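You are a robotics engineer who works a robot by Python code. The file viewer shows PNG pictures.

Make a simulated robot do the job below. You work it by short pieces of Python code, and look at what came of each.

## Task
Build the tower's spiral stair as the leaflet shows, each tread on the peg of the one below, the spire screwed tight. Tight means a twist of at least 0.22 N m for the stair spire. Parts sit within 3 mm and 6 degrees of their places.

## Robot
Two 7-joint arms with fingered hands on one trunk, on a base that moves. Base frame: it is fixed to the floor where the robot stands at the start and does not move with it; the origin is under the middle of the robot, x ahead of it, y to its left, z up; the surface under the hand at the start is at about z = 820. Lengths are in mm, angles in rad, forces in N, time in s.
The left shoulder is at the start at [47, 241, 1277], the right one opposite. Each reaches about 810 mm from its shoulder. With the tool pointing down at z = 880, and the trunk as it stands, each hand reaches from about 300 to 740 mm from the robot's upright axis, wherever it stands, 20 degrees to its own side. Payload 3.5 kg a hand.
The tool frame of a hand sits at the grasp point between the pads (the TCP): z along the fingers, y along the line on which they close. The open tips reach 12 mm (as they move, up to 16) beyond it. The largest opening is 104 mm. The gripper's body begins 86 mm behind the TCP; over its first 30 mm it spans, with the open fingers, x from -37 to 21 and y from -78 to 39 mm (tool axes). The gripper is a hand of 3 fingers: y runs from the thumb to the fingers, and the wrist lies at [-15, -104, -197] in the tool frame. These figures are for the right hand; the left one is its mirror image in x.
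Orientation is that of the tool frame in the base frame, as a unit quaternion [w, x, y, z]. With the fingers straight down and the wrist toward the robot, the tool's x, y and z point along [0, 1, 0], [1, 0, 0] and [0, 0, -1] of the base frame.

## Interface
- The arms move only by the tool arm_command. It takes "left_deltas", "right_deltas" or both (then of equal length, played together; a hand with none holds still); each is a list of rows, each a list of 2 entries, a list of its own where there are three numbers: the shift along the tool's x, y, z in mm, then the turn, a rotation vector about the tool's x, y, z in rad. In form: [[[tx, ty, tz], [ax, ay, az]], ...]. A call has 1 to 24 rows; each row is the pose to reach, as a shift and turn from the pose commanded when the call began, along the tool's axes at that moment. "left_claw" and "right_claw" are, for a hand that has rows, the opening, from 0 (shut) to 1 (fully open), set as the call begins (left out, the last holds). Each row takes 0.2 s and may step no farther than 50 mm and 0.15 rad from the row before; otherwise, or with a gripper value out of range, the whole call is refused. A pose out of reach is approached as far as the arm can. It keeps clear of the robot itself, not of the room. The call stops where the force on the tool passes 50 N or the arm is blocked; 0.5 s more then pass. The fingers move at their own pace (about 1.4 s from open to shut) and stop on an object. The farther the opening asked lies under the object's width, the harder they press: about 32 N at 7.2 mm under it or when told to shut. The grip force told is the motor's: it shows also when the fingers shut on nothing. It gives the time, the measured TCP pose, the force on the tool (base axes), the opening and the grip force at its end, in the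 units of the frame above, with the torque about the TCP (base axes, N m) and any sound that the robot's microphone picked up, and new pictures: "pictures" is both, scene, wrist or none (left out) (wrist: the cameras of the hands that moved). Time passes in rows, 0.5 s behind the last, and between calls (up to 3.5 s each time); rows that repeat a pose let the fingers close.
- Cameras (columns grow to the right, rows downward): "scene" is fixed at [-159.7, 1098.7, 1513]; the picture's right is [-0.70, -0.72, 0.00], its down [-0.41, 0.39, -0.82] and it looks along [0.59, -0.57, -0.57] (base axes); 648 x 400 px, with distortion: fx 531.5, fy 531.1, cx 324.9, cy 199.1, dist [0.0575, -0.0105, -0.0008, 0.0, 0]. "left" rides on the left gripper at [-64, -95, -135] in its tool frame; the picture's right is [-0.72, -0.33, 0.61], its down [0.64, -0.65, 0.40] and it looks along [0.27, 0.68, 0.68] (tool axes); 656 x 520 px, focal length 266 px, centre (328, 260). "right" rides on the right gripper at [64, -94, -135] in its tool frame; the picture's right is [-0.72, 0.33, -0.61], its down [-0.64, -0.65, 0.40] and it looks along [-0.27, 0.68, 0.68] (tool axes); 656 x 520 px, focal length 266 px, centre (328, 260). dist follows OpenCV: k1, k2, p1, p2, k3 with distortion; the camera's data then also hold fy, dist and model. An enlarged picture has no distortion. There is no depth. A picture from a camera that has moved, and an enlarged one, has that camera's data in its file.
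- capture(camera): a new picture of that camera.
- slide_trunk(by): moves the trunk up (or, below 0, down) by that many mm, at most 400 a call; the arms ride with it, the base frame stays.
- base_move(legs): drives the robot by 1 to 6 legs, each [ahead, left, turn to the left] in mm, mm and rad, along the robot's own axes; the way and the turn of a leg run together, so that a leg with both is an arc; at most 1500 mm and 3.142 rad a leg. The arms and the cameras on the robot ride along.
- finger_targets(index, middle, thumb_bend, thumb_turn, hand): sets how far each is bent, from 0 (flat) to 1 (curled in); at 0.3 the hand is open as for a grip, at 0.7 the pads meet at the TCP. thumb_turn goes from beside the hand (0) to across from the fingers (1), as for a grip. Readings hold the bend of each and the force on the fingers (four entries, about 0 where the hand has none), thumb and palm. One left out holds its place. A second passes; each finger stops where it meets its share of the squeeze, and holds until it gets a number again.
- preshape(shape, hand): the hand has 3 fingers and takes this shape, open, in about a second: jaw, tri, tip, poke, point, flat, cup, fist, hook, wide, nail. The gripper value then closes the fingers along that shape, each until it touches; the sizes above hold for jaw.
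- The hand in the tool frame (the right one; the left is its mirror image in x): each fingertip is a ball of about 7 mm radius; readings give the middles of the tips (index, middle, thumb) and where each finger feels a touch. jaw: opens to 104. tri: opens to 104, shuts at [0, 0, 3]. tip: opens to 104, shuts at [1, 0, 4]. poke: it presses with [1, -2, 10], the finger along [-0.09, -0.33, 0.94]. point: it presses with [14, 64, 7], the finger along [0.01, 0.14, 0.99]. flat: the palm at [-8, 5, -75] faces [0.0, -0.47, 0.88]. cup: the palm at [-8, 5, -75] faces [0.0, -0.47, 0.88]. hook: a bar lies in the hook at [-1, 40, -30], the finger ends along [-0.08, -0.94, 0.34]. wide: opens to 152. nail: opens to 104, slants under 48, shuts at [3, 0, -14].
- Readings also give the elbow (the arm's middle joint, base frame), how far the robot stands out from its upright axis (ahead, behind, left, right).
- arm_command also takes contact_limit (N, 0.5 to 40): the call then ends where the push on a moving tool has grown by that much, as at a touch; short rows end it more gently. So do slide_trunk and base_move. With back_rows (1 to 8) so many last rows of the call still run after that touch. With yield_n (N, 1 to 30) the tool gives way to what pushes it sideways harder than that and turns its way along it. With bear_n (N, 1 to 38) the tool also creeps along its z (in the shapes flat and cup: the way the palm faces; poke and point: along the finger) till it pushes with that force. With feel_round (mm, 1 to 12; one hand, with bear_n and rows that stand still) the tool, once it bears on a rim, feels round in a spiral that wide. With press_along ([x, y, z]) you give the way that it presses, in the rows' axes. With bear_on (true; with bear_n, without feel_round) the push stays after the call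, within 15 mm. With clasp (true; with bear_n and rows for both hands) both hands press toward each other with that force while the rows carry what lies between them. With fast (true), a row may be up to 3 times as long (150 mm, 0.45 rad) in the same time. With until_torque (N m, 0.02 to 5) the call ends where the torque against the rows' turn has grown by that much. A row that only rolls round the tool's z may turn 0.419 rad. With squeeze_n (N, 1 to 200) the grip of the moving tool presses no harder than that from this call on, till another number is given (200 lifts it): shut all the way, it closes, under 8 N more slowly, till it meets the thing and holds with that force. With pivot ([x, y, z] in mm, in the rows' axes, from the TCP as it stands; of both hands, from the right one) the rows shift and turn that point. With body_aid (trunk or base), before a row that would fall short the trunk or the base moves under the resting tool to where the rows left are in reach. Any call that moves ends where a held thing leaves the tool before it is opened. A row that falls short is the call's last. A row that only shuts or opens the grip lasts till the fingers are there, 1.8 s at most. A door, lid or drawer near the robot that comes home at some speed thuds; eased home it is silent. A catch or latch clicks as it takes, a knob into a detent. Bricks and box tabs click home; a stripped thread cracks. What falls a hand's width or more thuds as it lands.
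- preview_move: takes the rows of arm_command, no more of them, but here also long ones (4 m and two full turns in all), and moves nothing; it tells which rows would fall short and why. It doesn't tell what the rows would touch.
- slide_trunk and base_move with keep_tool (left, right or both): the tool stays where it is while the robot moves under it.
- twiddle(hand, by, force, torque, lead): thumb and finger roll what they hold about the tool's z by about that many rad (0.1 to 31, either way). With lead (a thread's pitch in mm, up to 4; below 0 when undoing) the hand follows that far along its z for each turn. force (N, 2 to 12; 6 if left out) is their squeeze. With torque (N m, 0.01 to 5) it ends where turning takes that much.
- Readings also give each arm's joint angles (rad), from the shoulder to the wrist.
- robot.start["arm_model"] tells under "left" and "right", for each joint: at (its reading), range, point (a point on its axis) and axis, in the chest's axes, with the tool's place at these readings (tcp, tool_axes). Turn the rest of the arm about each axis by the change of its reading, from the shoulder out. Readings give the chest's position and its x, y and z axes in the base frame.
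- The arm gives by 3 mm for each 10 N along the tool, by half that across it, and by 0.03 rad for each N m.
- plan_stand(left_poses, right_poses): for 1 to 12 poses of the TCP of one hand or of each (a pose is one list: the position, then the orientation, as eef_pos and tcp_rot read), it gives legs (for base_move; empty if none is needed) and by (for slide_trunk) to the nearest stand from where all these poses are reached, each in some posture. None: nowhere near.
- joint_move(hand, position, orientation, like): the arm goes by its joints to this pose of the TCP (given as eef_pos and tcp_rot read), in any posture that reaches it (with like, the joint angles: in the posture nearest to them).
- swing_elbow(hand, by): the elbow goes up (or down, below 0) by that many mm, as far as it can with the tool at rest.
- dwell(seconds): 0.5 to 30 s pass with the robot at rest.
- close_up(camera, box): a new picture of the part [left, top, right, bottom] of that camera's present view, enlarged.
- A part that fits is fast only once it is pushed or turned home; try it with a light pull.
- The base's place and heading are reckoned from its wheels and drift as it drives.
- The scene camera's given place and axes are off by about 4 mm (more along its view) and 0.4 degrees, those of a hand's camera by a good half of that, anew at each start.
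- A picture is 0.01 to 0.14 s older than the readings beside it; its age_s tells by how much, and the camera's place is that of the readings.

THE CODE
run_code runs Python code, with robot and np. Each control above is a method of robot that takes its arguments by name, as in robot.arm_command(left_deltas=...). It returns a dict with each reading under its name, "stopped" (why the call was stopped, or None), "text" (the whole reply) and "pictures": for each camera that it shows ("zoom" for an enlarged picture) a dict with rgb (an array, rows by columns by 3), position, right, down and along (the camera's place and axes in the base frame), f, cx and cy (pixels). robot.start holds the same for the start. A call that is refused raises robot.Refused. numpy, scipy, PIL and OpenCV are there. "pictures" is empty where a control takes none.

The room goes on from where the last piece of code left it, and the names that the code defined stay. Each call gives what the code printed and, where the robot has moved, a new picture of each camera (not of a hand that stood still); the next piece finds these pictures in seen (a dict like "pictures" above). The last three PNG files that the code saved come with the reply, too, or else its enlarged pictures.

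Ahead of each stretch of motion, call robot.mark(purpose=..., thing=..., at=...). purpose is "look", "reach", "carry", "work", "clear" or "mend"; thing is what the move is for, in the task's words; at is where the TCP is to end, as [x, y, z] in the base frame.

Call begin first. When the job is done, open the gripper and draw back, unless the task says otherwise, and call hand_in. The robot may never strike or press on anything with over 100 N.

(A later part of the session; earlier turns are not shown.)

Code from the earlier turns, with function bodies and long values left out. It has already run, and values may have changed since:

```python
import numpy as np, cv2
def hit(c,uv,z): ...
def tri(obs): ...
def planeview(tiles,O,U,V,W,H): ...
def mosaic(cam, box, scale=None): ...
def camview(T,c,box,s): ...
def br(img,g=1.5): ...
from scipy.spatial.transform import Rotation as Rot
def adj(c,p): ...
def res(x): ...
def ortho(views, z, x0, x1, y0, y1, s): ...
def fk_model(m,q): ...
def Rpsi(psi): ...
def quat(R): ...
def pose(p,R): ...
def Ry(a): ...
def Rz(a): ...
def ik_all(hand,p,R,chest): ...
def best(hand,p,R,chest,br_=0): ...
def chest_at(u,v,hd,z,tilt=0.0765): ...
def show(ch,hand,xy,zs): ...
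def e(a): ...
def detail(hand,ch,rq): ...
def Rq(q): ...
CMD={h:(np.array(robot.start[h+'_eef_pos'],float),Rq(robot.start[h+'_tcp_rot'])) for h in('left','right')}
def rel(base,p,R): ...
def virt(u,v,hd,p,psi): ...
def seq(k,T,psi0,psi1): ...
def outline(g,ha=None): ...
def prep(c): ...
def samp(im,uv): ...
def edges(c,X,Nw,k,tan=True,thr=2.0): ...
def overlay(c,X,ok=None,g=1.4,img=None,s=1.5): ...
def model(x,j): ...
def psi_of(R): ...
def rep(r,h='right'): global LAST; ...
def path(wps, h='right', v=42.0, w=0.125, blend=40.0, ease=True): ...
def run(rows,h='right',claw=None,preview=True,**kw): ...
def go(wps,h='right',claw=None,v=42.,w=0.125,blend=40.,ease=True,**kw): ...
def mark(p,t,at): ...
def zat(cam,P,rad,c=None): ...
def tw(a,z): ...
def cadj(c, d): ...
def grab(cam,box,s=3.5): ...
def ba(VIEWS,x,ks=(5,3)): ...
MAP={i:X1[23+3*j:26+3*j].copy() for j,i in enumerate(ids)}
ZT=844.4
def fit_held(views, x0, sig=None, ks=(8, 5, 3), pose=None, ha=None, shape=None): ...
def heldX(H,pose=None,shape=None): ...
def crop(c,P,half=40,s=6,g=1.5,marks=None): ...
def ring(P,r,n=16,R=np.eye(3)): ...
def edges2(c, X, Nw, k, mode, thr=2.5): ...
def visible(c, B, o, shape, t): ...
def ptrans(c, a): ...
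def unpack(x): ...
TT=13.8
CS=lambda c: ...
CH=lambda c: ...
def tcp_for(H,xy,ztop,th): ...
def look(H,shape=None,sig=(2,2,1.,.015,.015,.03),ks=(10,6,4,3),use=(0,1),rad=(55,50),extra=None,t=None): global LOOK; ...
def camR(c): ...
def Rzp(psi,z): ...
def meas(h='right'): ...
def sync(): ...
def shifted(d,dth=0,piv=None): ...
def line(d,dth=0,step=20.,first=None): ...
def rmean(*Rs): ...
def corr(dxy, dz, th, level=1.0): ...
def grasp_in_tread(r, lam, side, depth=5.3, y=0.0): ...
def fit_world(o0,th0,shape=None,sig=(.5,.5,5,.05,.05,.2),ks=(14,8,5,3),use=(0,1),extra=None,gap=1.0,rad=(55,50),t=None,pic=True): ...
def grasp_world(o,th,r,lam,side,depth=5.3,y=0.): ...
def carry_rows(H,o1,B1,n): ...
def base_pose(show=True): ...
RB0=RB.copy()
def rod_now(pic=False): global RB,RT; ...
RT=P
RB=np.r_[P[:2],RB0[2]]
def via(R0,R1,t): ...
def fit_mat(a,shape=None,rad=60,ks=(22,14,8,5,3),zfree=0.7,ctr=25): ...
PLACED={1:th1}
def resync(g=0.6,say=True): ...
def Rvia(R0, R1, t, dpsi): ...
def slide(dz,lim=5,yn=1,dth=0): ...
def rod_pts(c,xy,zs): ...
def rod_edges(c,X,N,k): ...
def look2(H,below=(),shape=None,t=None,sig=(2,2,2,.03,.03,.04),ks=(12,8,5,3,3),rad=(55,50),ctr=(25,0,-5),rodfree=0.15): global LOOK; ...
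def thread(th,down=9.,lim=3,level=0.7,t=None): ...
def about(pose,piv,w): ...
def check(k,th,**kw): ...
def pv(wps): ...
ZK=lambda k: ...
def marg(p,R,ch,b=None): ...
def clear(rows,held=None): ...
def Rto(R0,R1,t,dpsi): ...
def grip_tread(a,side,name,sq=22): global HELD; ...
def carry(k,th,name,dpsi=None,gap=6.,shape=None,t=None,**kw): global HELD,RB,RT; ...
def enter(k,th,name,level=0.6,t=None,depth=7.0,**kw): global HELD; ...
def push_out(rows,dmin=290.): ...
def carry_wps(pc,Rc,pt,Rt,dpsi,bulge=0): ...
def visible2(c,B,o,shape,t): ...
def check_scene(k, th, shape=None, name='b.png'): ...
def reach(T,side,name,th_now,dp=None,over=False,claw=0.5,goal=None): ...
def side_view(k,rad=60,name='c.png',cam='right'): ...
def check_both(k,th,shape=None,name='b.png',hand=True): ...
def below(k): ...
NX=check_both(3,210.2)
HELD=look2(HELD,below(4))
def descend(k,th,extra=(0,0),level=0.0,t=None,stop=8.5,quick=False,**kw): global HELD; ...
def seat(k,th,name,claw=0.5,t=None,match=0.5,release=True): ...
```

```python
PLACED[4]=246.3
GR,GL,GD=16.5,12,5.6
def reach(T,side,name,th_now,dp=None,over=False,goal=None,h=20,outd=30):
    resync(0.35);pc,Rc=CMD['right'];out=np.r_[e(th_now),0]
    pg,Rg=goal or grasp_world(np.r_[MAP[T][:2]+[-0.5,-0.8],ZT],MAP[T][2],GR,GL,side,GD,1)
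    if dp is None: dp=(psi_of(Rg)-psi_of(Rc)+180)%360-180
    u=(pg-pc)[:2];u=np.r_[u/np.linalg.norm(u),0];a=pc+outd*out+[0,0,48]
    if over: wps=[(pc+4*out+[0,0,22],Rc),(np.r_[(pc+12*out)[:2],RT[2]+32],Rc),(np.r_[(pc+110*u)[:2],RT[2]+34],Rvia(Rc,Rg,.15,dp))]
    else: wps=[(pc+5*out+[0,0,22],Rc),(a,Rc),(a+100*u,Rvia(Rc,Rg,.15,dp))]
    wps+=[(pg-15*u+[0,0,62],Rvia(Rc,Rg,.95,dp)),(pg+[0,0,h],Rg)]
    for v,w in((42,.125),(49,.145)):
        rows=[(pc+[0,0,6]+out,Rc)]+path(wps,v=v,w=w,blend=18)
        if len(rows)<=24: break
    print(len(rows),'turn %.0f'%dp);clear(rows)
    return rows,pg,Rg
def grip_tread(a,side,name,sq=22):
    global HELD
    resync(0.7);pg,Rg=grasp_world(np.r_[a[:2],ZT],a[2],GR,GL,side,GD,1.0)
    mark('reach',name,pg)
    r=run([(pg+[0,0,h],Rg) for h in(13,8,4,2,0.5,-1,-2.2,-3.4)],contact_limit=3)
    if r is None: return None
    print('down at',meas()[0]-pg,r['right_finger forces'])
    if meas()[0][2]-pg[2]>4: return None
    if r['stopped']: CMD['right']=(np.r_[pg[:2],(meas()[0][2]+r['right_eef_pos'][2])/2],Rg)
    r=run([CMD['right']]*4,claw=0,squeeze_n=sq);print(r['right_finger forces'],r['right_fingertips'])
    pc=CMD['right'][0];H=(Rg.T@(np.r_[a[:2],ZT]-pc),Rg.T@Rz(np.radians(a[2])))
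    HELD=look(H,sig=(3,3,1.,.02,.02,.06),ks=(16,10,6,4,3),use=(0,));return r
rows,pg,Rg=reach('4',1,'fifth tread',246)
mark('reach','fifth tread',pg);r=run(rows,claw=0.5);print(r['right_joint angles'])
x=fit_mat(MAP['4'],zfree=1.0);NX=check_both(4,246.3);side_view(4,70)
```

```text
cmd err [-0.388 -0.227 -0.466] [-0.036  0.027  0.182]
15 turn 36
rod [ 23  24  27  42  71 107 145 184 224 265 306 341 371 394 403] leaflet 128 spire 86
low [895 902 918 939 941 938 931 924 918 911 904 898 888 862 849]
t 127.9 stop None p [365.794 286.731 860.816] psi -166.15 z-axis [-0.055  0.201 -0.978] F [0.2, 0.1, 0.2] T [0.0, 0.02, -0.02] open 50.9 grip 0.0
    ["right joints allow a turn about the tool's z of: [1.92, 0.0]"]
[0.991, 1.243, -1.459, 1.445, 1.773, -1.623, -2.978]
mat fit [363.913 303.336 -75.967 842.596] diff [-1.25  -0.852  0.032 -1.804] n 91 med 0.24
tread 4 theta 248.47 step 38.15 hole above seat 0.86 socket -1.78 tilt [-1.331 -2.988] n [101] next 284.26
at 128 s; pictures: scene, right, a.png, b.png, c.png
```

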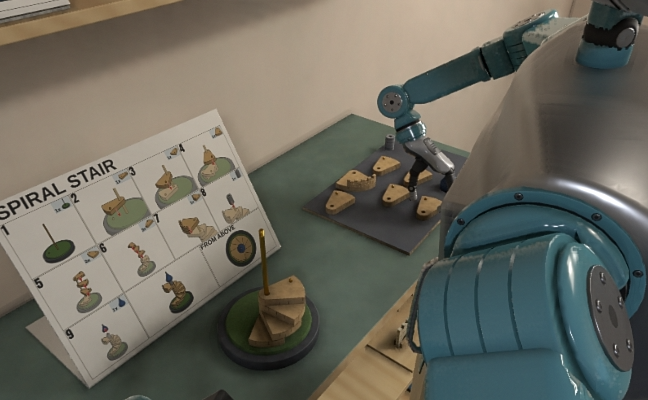

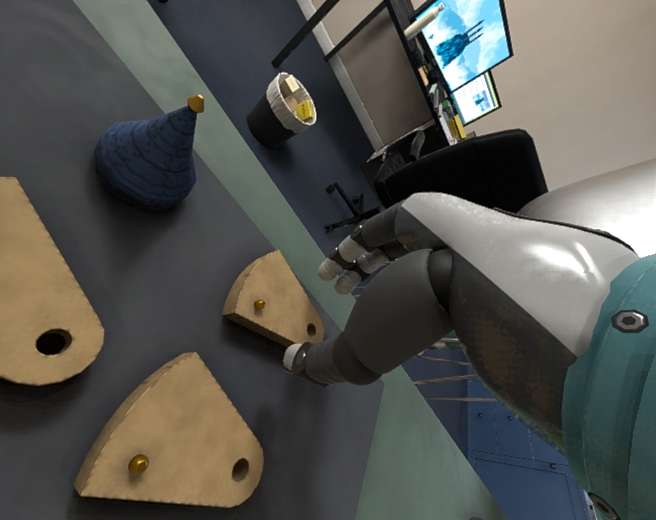

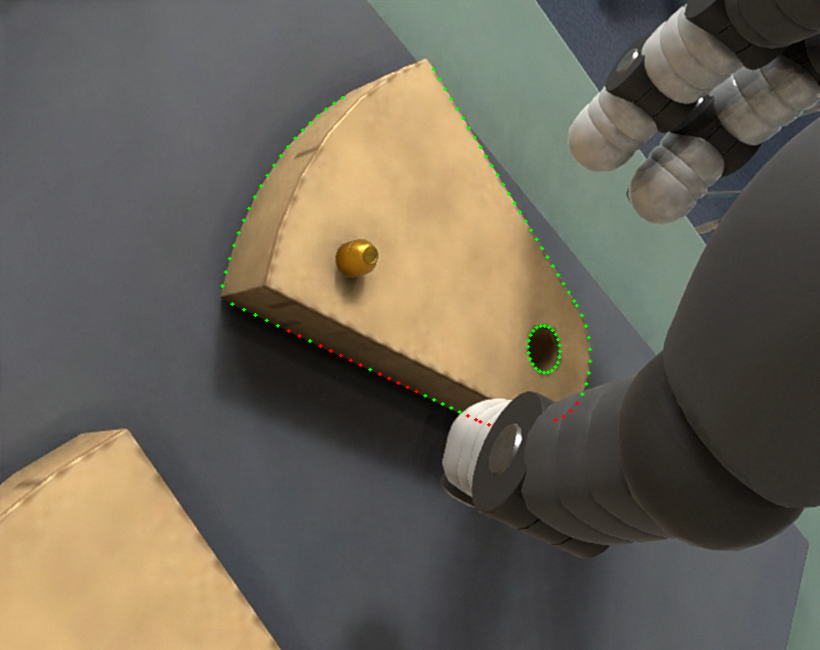

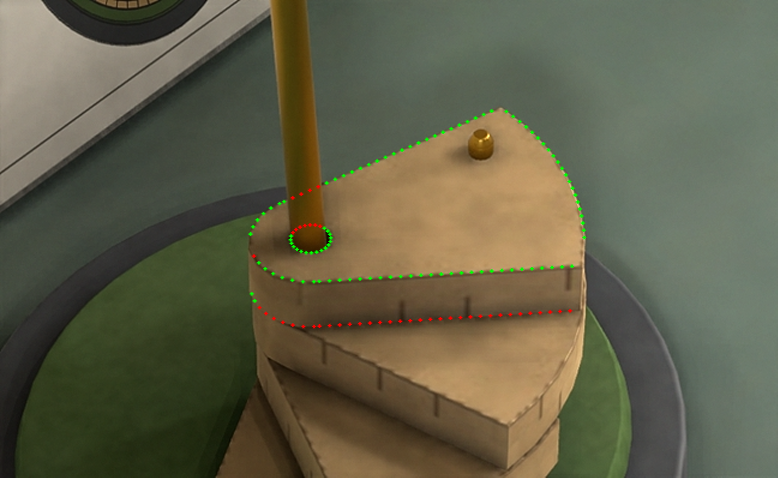

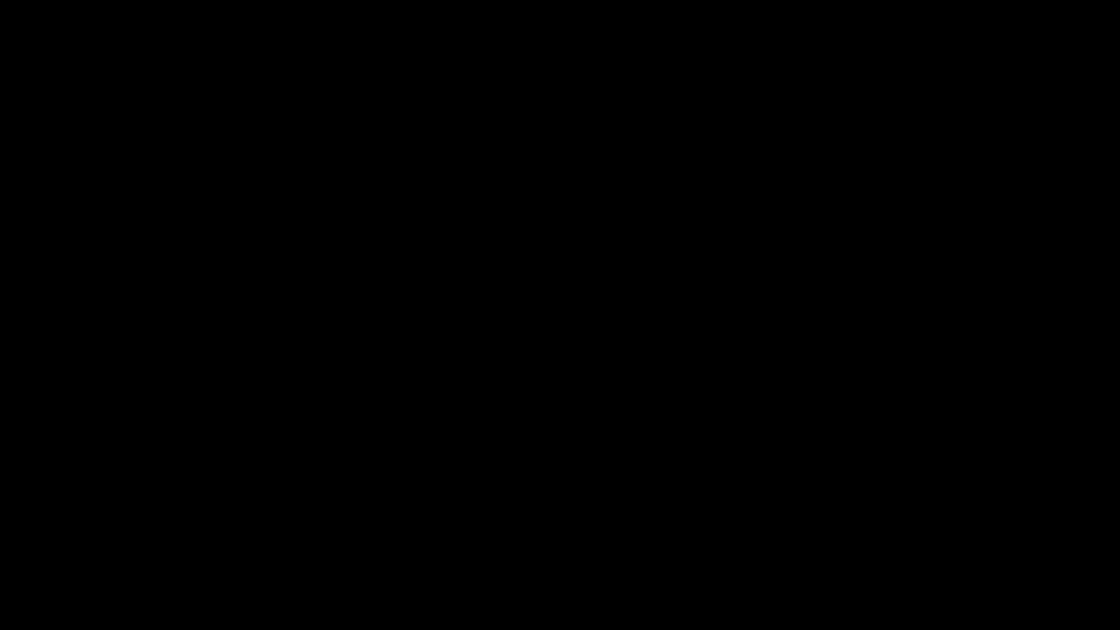

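```python
def grip_tread(a,side,name,sq=22):
    global HELD
    resync(0.7);zt=0.3*ZT+0.7*a[3];pg,Rg=grasp_world(np.r_[a[:2],zt],a[2],GR,GL,side,GD,1.0)
    mark('reach',name,pg)
    r=run([(pg+[0,0,h],Rg) for h in(13,8,4,2,0.5,-1,-2.2,-3.4)],contact_limit=3)
    if r is None: return None
    print('down at',meas()[0]-pg,r['right_finger forces'])
    if meas()[0][2]-pg[2]>4: return None
    if r['stopped']: CMD['right']=(np.r_[pg[:2],(meas()[0][2]+r['right_eef_pos'][2])/2],Rg)
    r=run([CMD['right']]*4,claw=0,squeeze_n=sq);print(r['right_finger forces'],r['right_fingertips'])
    pc=CMD['right'][0];H=(Rg.T@(np.r_[a[:2],zt]-pc),Rg.T@Rz(np.radians(a[2])))
    HELD=look(H,sig=(3,3,1.,.02,.02,.06),ks=(16,10,6,4,3),use=(0,));return r
r=grip_tread(x,1,'fifth tread')
```

```text
cmd err [-1.564  0.085 -1.015] [ 0.018  0.234 -0.122]
t 130.0 stop stopped in row 8 (right hand): the force on the tool changed by as much as was asked; the commanded pose now lies on the row's line, as far along as the tool got p [366.922 285.26  841.042] psi -166.09 z-axis [-0.054  0.2   -0.978] F [-0.4, -0.7, 0.8] T [-0.04, 0.01, -0.03] open 50.7 grip 0.0
    ["right joints allow a turn about the tool's z of: [1.92, 0.0]", "stopped in row 8 (right hand): the force on the tool changed by as much as was asked; the commanded pose now lies on the row's line, as far along as the tool got"]
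down at [-0.199 -1.12   0.081] [0.4, 0.0, 0.0, 0.1, 0.0, 0.0]
t 131.9 stop None p [367.074 285.659 841.088] psi -166.12 z-axis [-0.055  0.199 -0.978] F [0.2, -1.0, 2.3] T [-0.01, 0.06, 0.0] open 28.3 grip 22.1
    ["right joints allow a turn about the tool's z of: [1.92, 0.0]"]
[14.6, 6.9, 0.0, 0.1, 19.3, 0.1] [[5.3, 22.0, 5.5], [-11.0, 18.9, 3.7], [0.2, -25.0, 2.6]]
in hand [-16.128  -1.249   0.637] turn [0.462 0.117 0.41 ] scene gap [0. 0. 0.] n [59, 0] med 0.15
hole-rod [  10.99  -435.432] scene [  10.99  -435.432] top z 843.79 theta -75.71 tilt deg [-0.137 -0.074]
at 132 s; pictures: scene, right, a.png
```

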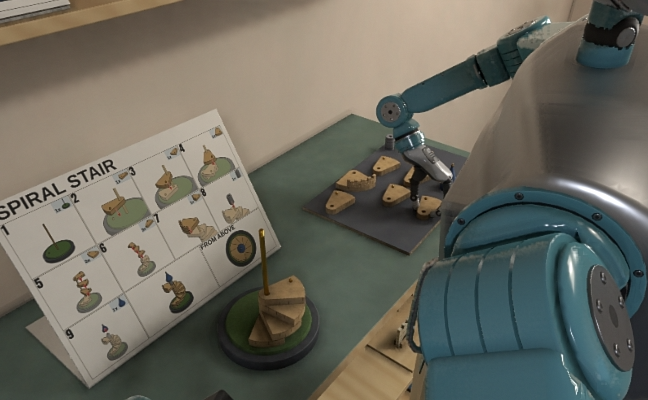

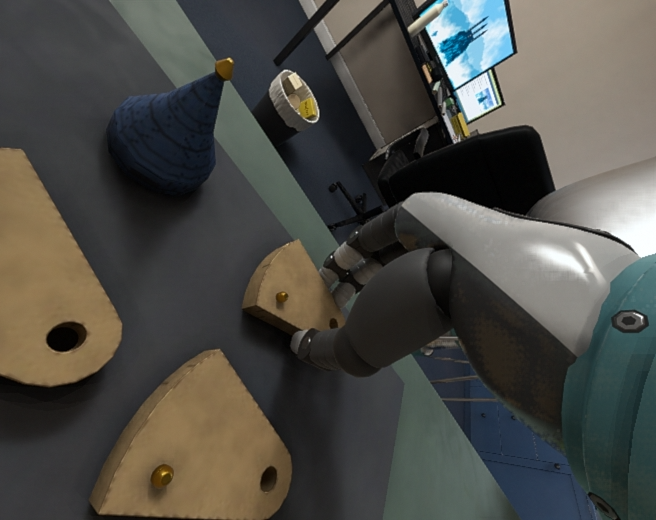

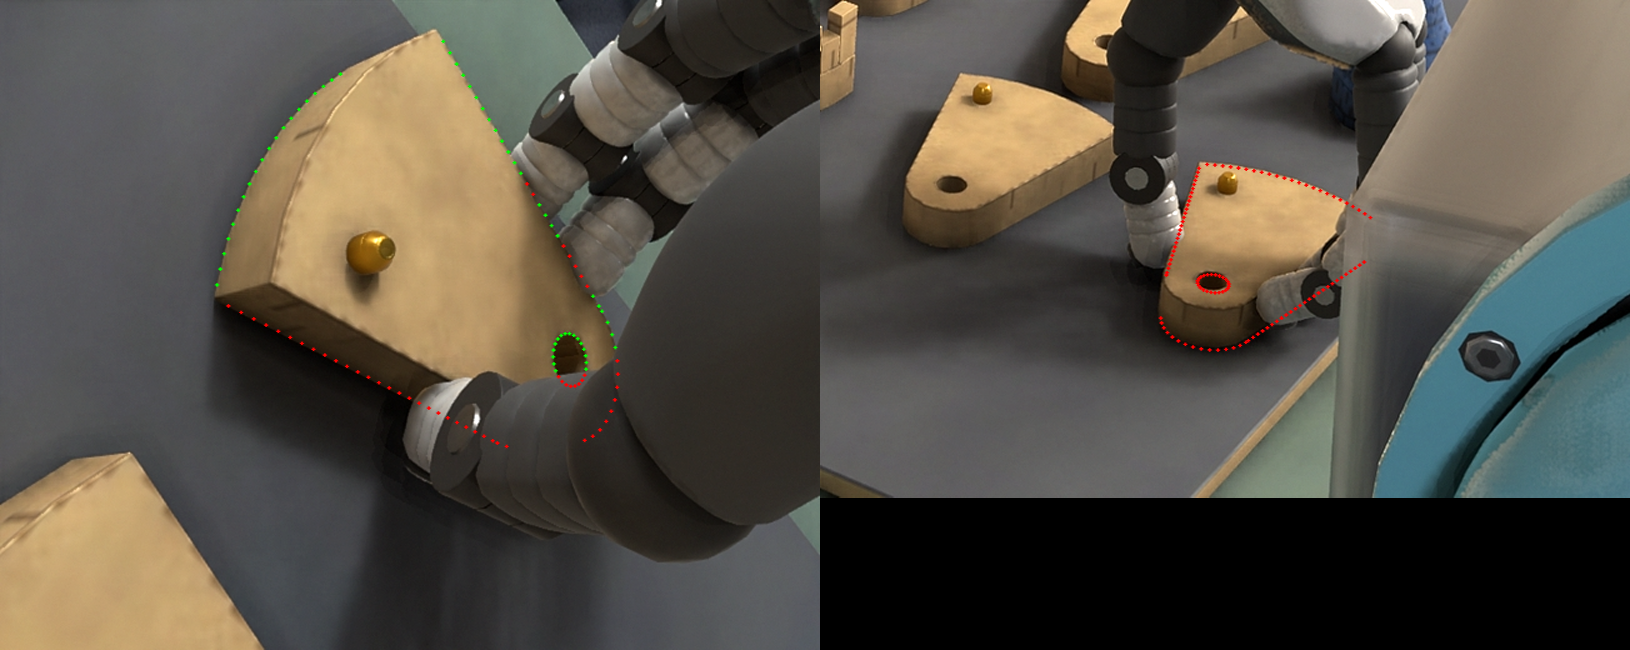

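```python
def carry(k,th,name,dpsi=None,gap=5.,shape=None,t=None,bulge=0,**kw):
    global HELD,RT,RB,NX
    P=rod_now()
    if np.linalg.norm(P-RT)<3: RT=(RT+P)/2 if np.linalg.norm(P-RT)<0.3 else P
    RB=np.r_[RT[:2],RB0[2]];resync(0.4)
    pc,Rc=CMD['right'];pt,Rt=tcp_for(HELD,RT,RT[2]+(t or TT)+gap+1,th)
    if dpsi is None: dpsi=(psi_of(Rt)-psi_of(Rc)+180)%360-180
    wps=carry_wps(pc,Rc,pt,Rt,dpsi,bulge)
    for v,w in((42,.125),(49,.145)):
        rows=path(wps,v=v,w=w,blend=16)
        if len(rows)<=23: break
    rows=[(pc+[0,0,7],Rc)]+rows;clear(rows[:-3],HELD if shape is None else None)
    t_=robot.preview_move(right_deltas=[rel(CMD['right'],*a) for a in rows[1::2]+[rows[-1],(pt-[0,0,RT[2]+20-ZK(k)],Rt)]])['text']
    if not t_.startswith('every'): print(t_);return None
    mark('carry',name,pt);r=run(rows)
    if r is None: return
    print(len(rows),r['right_finger forces'],r['right_joint angles'])
    if k<=10: NX=check_both(k-1,PLACED[k-1])
    if kw.pop('nolook',False): return r
    HELD=look2(HELD,below(k),shape=shape,t=t,ks=(16,10,6,4,3),**kw);return r
r=carry(5,283.4,'fifth tread')
```

```text
rod tip [ 353.395  736.937 1034.957] moved [-0.098  0.095] err 0.061
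   cmd err [ 0.067 -0.001  0.023] [-0.166  0.27  -0.261]
rod [406 404 393 362 330 300 267 233 198 164 130  96  60] leaflet 192 spire 50
low [ 830  839  857  889  910  930  949  969  989 1008 1028 1046 1056]
t 135.6 stop None p [ 354.688  719.775 1052.658] psi -166.66 z-axis [-0.05   0.196 -0.979] F [-0.5, -0.5, 0.1] T [0.01, -0.02, 0.02] open 28.1 grip 21.5
    ["right joints allow a turn about the tool's z of: [4.363, -1.222]"]
16 [12.9, 6.9, 0.0, 0.0, 20.0, 0.0] [1.45, 0.265, -1.342, 1.297, 2.016, -1.792, -1.997]
tread 4 theta 248.25 step 37.93 hole above seat 0.84 socket -1.62 tilt [-1.209 -2.816] n [101, 52] next 284.24
in hand [-15.96   -1.789   0.282] turn [ 0.125  0.36  -0.421] cam [ 0.563  0.172 -0.313] [-0.022 -0.009 -0.094] rod [-0.009  0.014  0.015] n [70, 77, 64, 65, 62, 10, 77, 53]
HOLE bottom-rod [-0.434 -0.957] top [-0.531 -1.031] sd [0.216 0.146 0.192] top z 1056.20 theta 283.37 tilt [-0.405 -0.309]
at 136 s; pictures: scene, right, b.png, a.png
```

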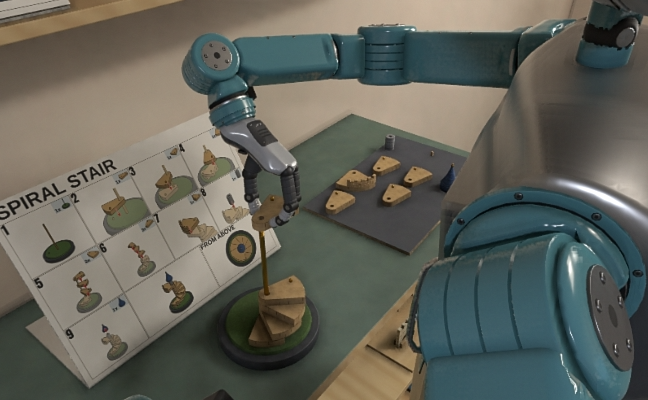

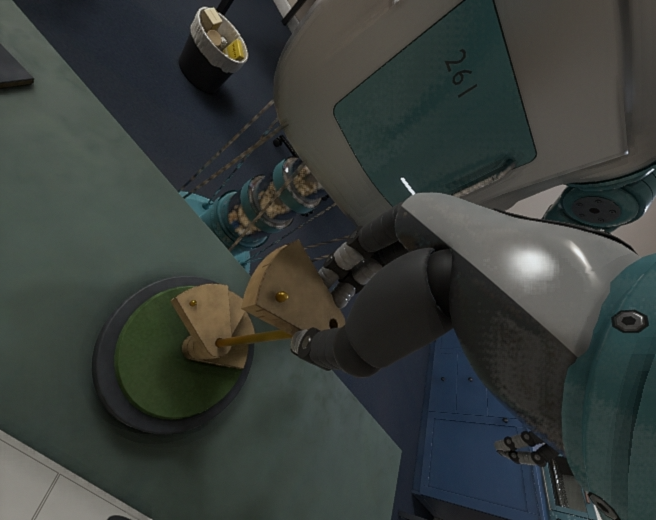

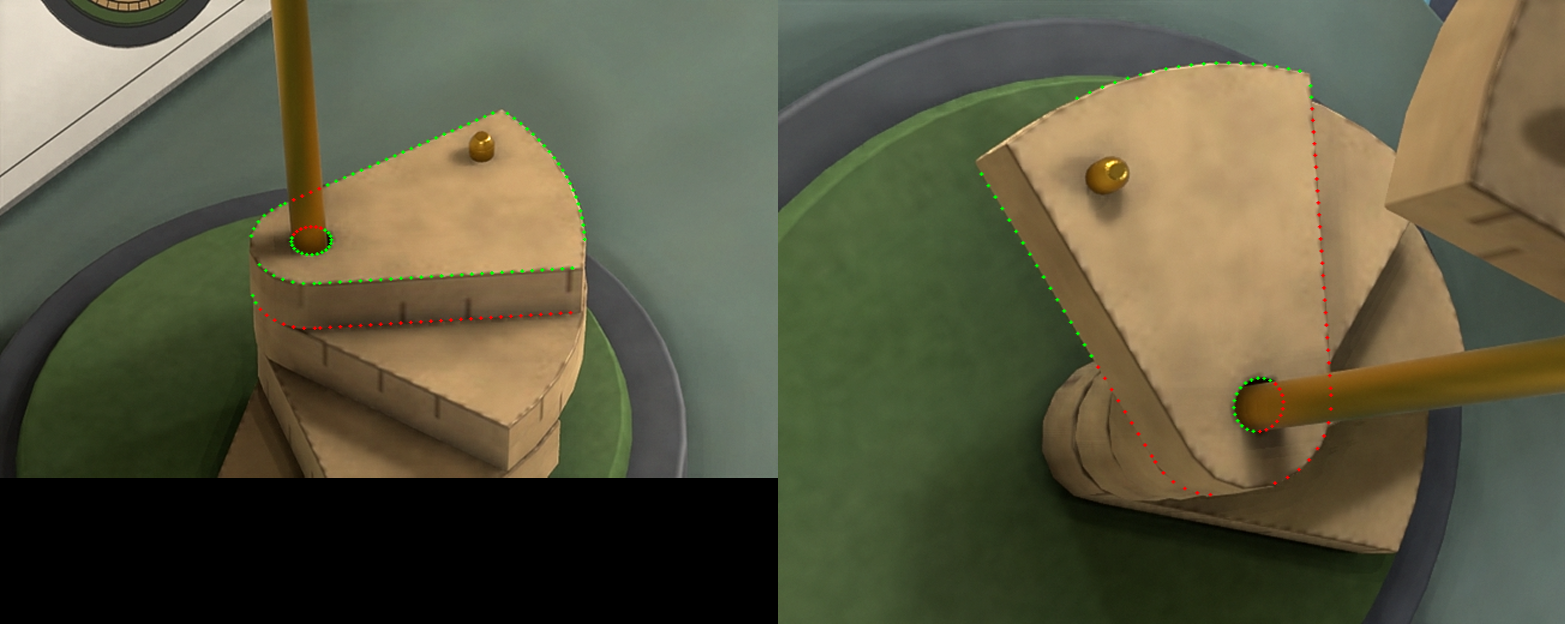

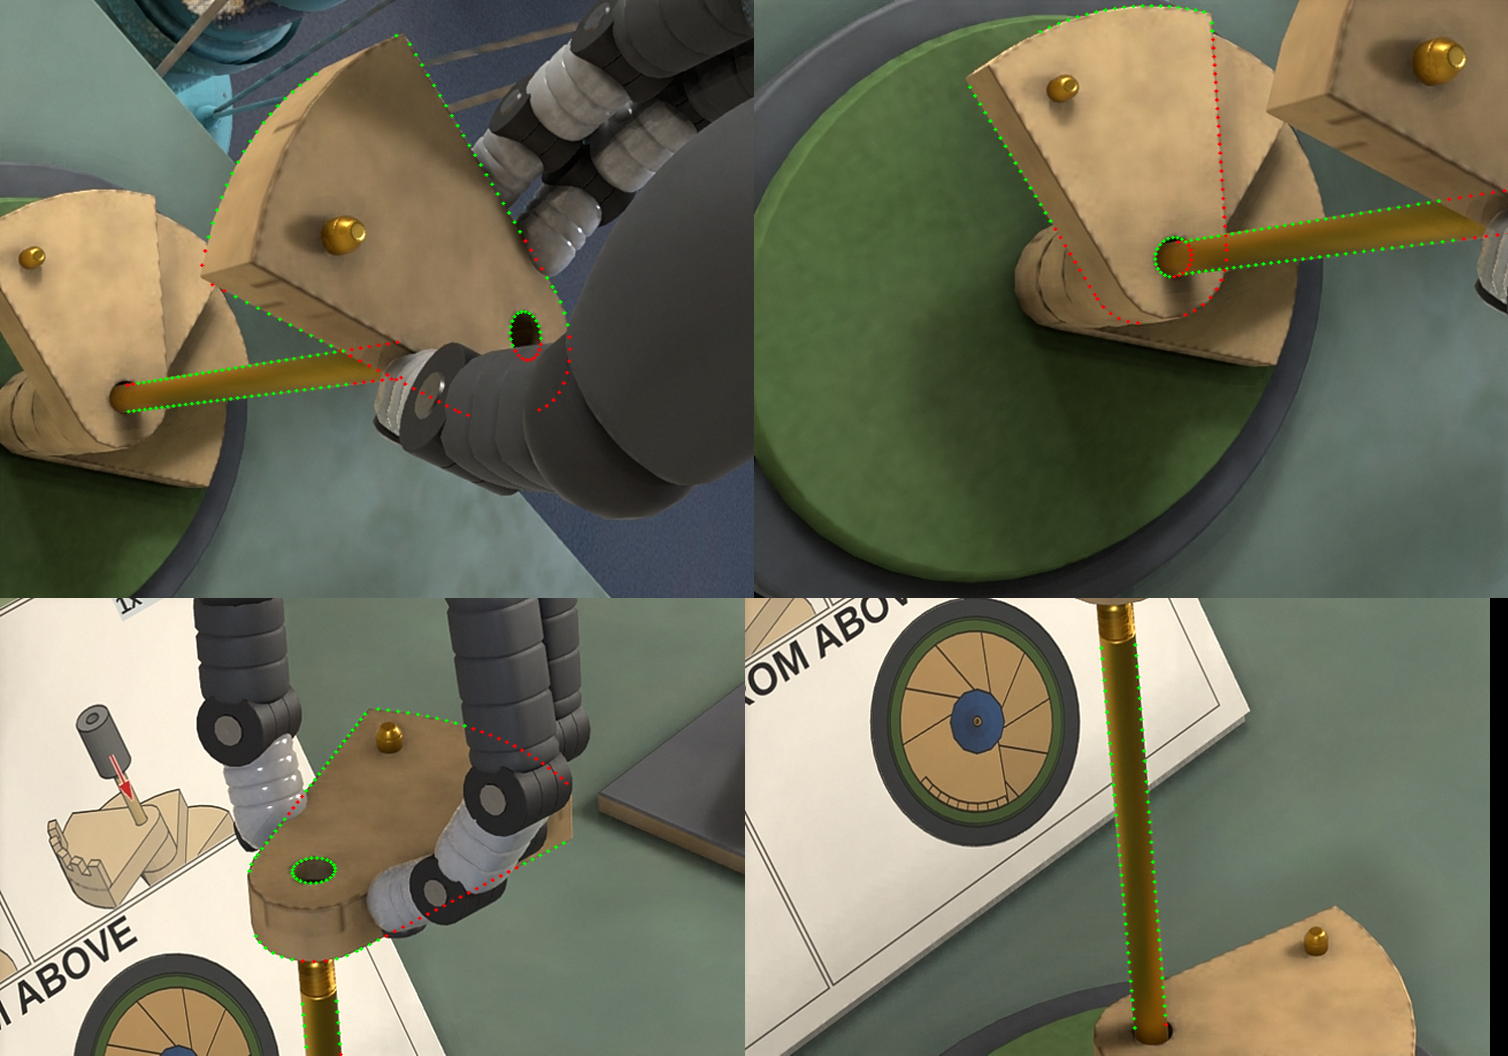

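```python
NOM=lambda k:(138.4+36*(k-1))%360
def aim(k):
    d=(NOM(k)-NX+180)%360-180;return (NX+np.clip(d,-0.6,0.6))%360
TG=aim(5);print(TG)
r=enter(5,TG,'fifth tread',level=0.6,depth=7.5)
```

```text
283.63573869605955
t 137.2 stop None p [ 354.428  720.941 1036.681] psi -166.70 z-axis [-0.056  0.198 -0.979] F [0.4, 0.9, -1.5] T [0.04, -0.01, 0.01] open 28.0 grip 21.7
    ["right joints allow a turn about the tool's z of: [4.538, -1.222]"]
in hand [-16.016  -1.861   0.183] turn [-0.133  0.597 -0.037] cam [-0.978 -0.161 -0.372] [-0.05  -0.018 -0.04 ] rod [-0.018  0.002  0.022] n [65, 78, 52, 52, 51, 16, 71, 53]
HOLE bottom-rod [-0.078 -0.589] top [-0.02 -0.82] sd [0.209 0.141 0.191] top z 1039.28 theta 283.24 tilt [ 0.239 -0.959]
exec err [-0.168 -0.858 -2.169]
at 137 s; pictures: scene, right, a.png
```

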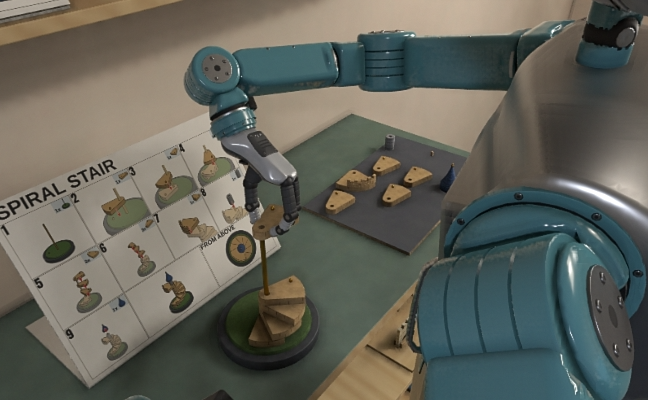

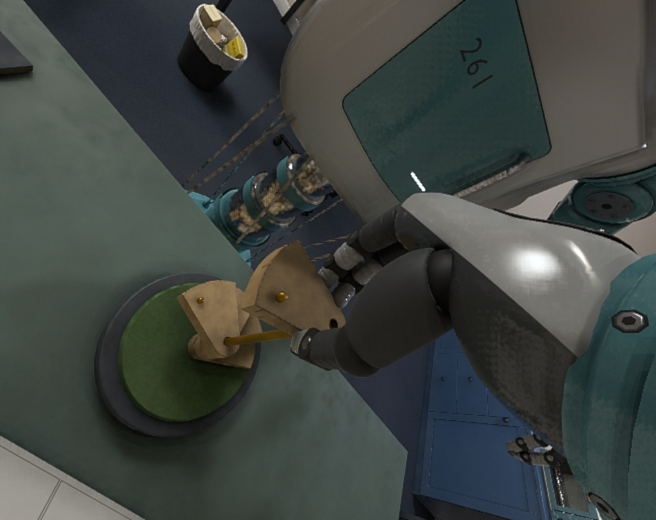

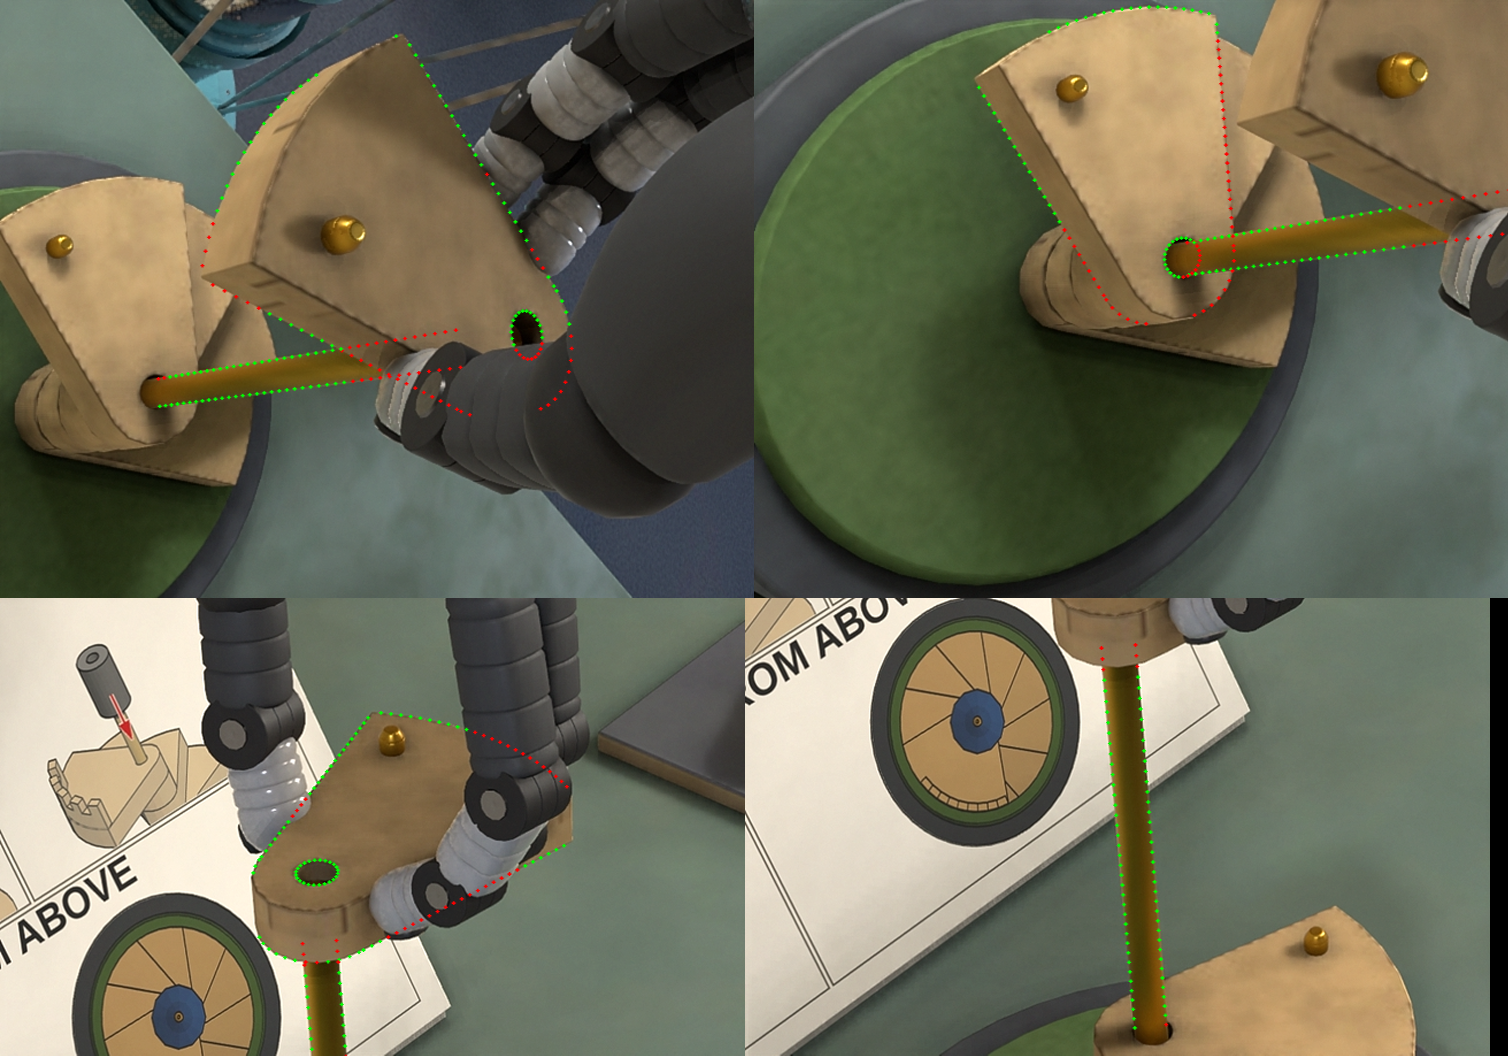

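```python
r=descend(5,TG,extra=(0.12,-0.05),stop=8.5)
```

```text
t 138.7 stop None p [ 356.094  721.871 1031.143] psi -166.13 z-axis [-0.058  0.196 -0.979] F [-0.3, 0.5, -0.1] T [-0.02, 0.01, 0.01] open 28.0 grip 22.1
    ["right joints allow a turn about the tool's z of: [4.538, -1.222]"]
t 143.5 stop None p [353.95  721.572 922.705] psi -166.23 z-axis [-0.058  0.198 -0.979] F [0.3, 0.5, -0.4] T [0.02, -0.01, -0.02] open 28.0 grip 21.6
    ["right joints allow a turn about the tool's z of: [4.712, -1.222]"]
[12.9, 7.5, 0.0, 0.1, 20.4, 0.1]
in hand [-15.766  -1.685   0.411] turn [-0.322  0.219 -0.218] cam [-0.227  0.18  -1.764] [-0.11  -0.031  0.369] rod [-0.152 -0.043  0.021] n [44, 54, 2, 2, 2, 53, 64, 18]
HOLE bottom-rod [0.407 0.132] top [ 0.57 -0.06] sd [0.201 0.146 0.247] top z 926.04 theta 283.21 tilt [ 0.676 -0.798]
exec err [0.334 0.354 0.25 ]
at 143 s; pictures: scene, right, a.png
```

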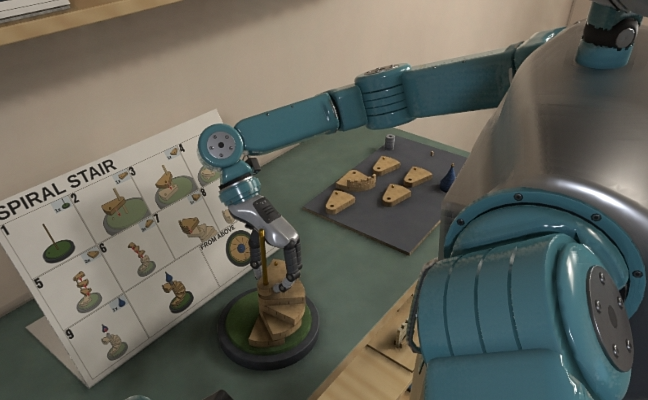

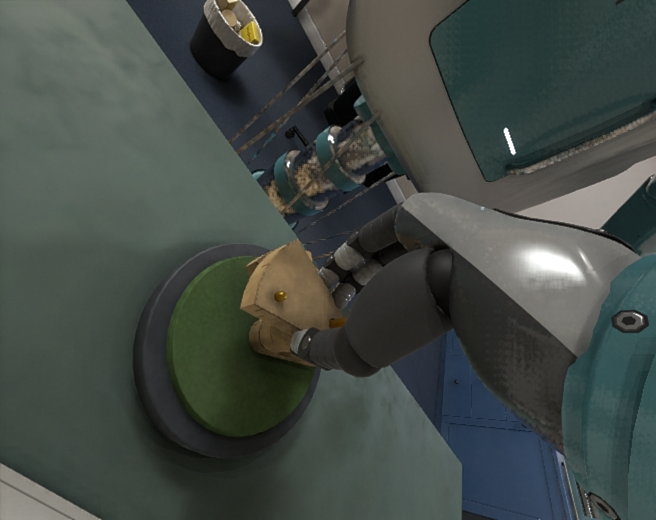

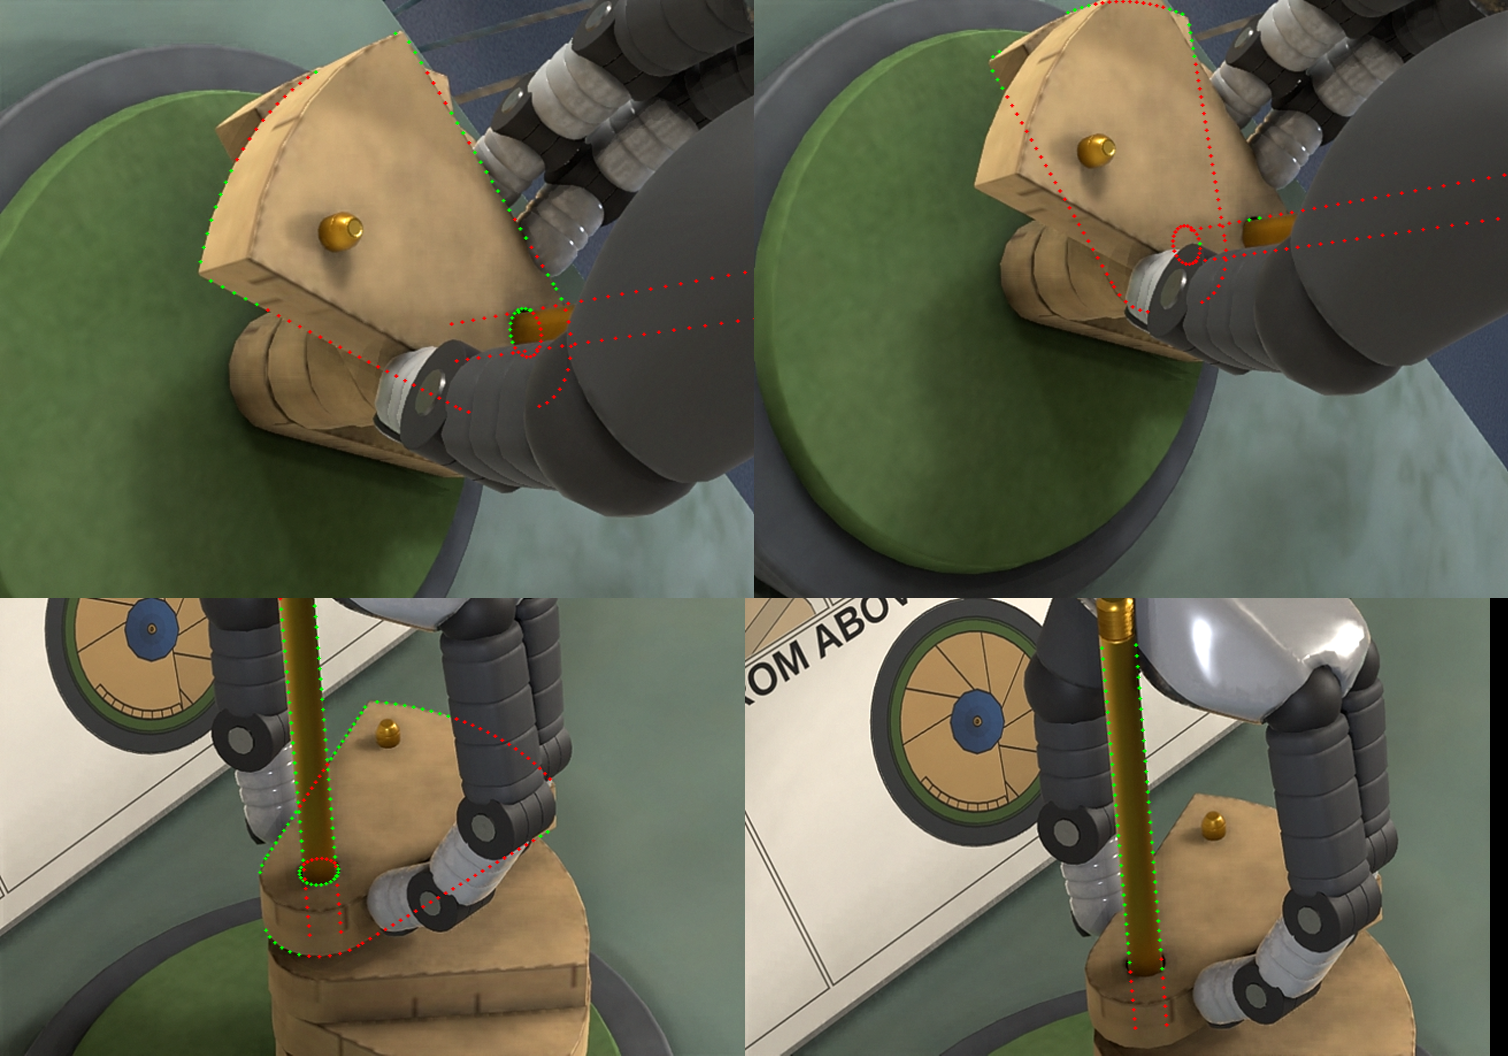

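```python
import inspect
mark('work','fifth tread',LOOK['pt']-[0,0,8])
r=seat(5,TG,'fifth tread')
print(None if r is None else r['text'])
```

```text
gaps [7.3 7.4 7.8 9.2 9. ] socket 8.8
t 145.0 stop None p [355.298 721.263 916.536] psi -165.80 z-axis [-0.038  0.208 -0.977] F [-0.4, 0.1, -0.9] T [0.03, 0.01, 0.0] open 28.0 grip 22.1
    ["right joints allow a turn about the tool's z of: [3.84, -1.222]"]
t 146.3 stop None p [355.421 721.359 917.013] psi -165.79 z-axis [-0.038  0.208 -0.977] F [-1.1, -0.4, -0.4] T [0.01, 0.03, 0.01] open 49.6 grip 0.2
    ["right joints allow a turn about the tool's z of: [3.84, -1.222]"]
clock: 146.3
left_eef_pos: [120.5, 1102.8, 1049.7]
left_tcp_rot: [0.001, 0.58, 0.815, 0.0]
left_wrist_force: [1.2, 0.2, -0.3]
left_mean force: [-0.27, 0.08, 0.03]
left_ft_torque: [0.01, 0.0, 0.0]
left_opening: 103.7
left_gripper_force: 0.0
left_shape: jaw
left_bend: [0.3, 0.3, 0.3, 0.97]
left_finger forces: [0.0, 0.0, 0.0, 0.0, 0.0, 0.0]
left_fingertips: [[-5.9, 58.0, 2.9], [10.7, 59.0, 4.4], [-0.6, -58.4, 1.9]]
left_joint angles: [-0.553, 0.956, 0.812, 2.494, 1.052, -1.41, 0.415]
left_elbow: [-242.7, 1083.0, 1137.5]
right_eef_pos: [354.3, 722.9, 918.5]
right_tcp_rot: [-0.071, 0.785, -0.61, -0.079]
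right_wrist_force: [-1.1, -0.4, -0.4]
right_mean force: [-0.21, 0.08, -0.15]
right_ft_torque: [0.01, 0.03, 0.01]
right_opening: 49.6
right_gripper_force: 0.2
right_shape: jaw
right_bend: [0.5, 0.5, 0.51, 1.0]
right_finger forces: [0.0, 0.0, 0.0, 0.0, 0.0, 0.1]
right_fingertips: [[6.0, 33.1, 3.8], [-10.7, 33.0, 4.2], [0.3, -34.4, 3.2]]
right_joint angles: [1.246, 0.213, -1.443, 1.134, 1.831, -1.639, -2.227]
right_elbow: [348.6, 470.3, 1165.0]
right joints allow a turn about the tool's z of: [3.84, -1.222]
trunk travel left (down, up): [-373.0, 382.0]
robot x, y, heading: [-49.9, 624.3, 0.331]
stands out: [575.0, 240.0, 572.0, 346.0]
chest position: [-23.4, 633.7, 1277.9]
chest axes: [[0.9421, 0.3264, -0.077], [-0.3274, 0.9449, 0.0], [0.0727, 0.0252, 0.997]]
at 146 s; pictures: scene, right
```

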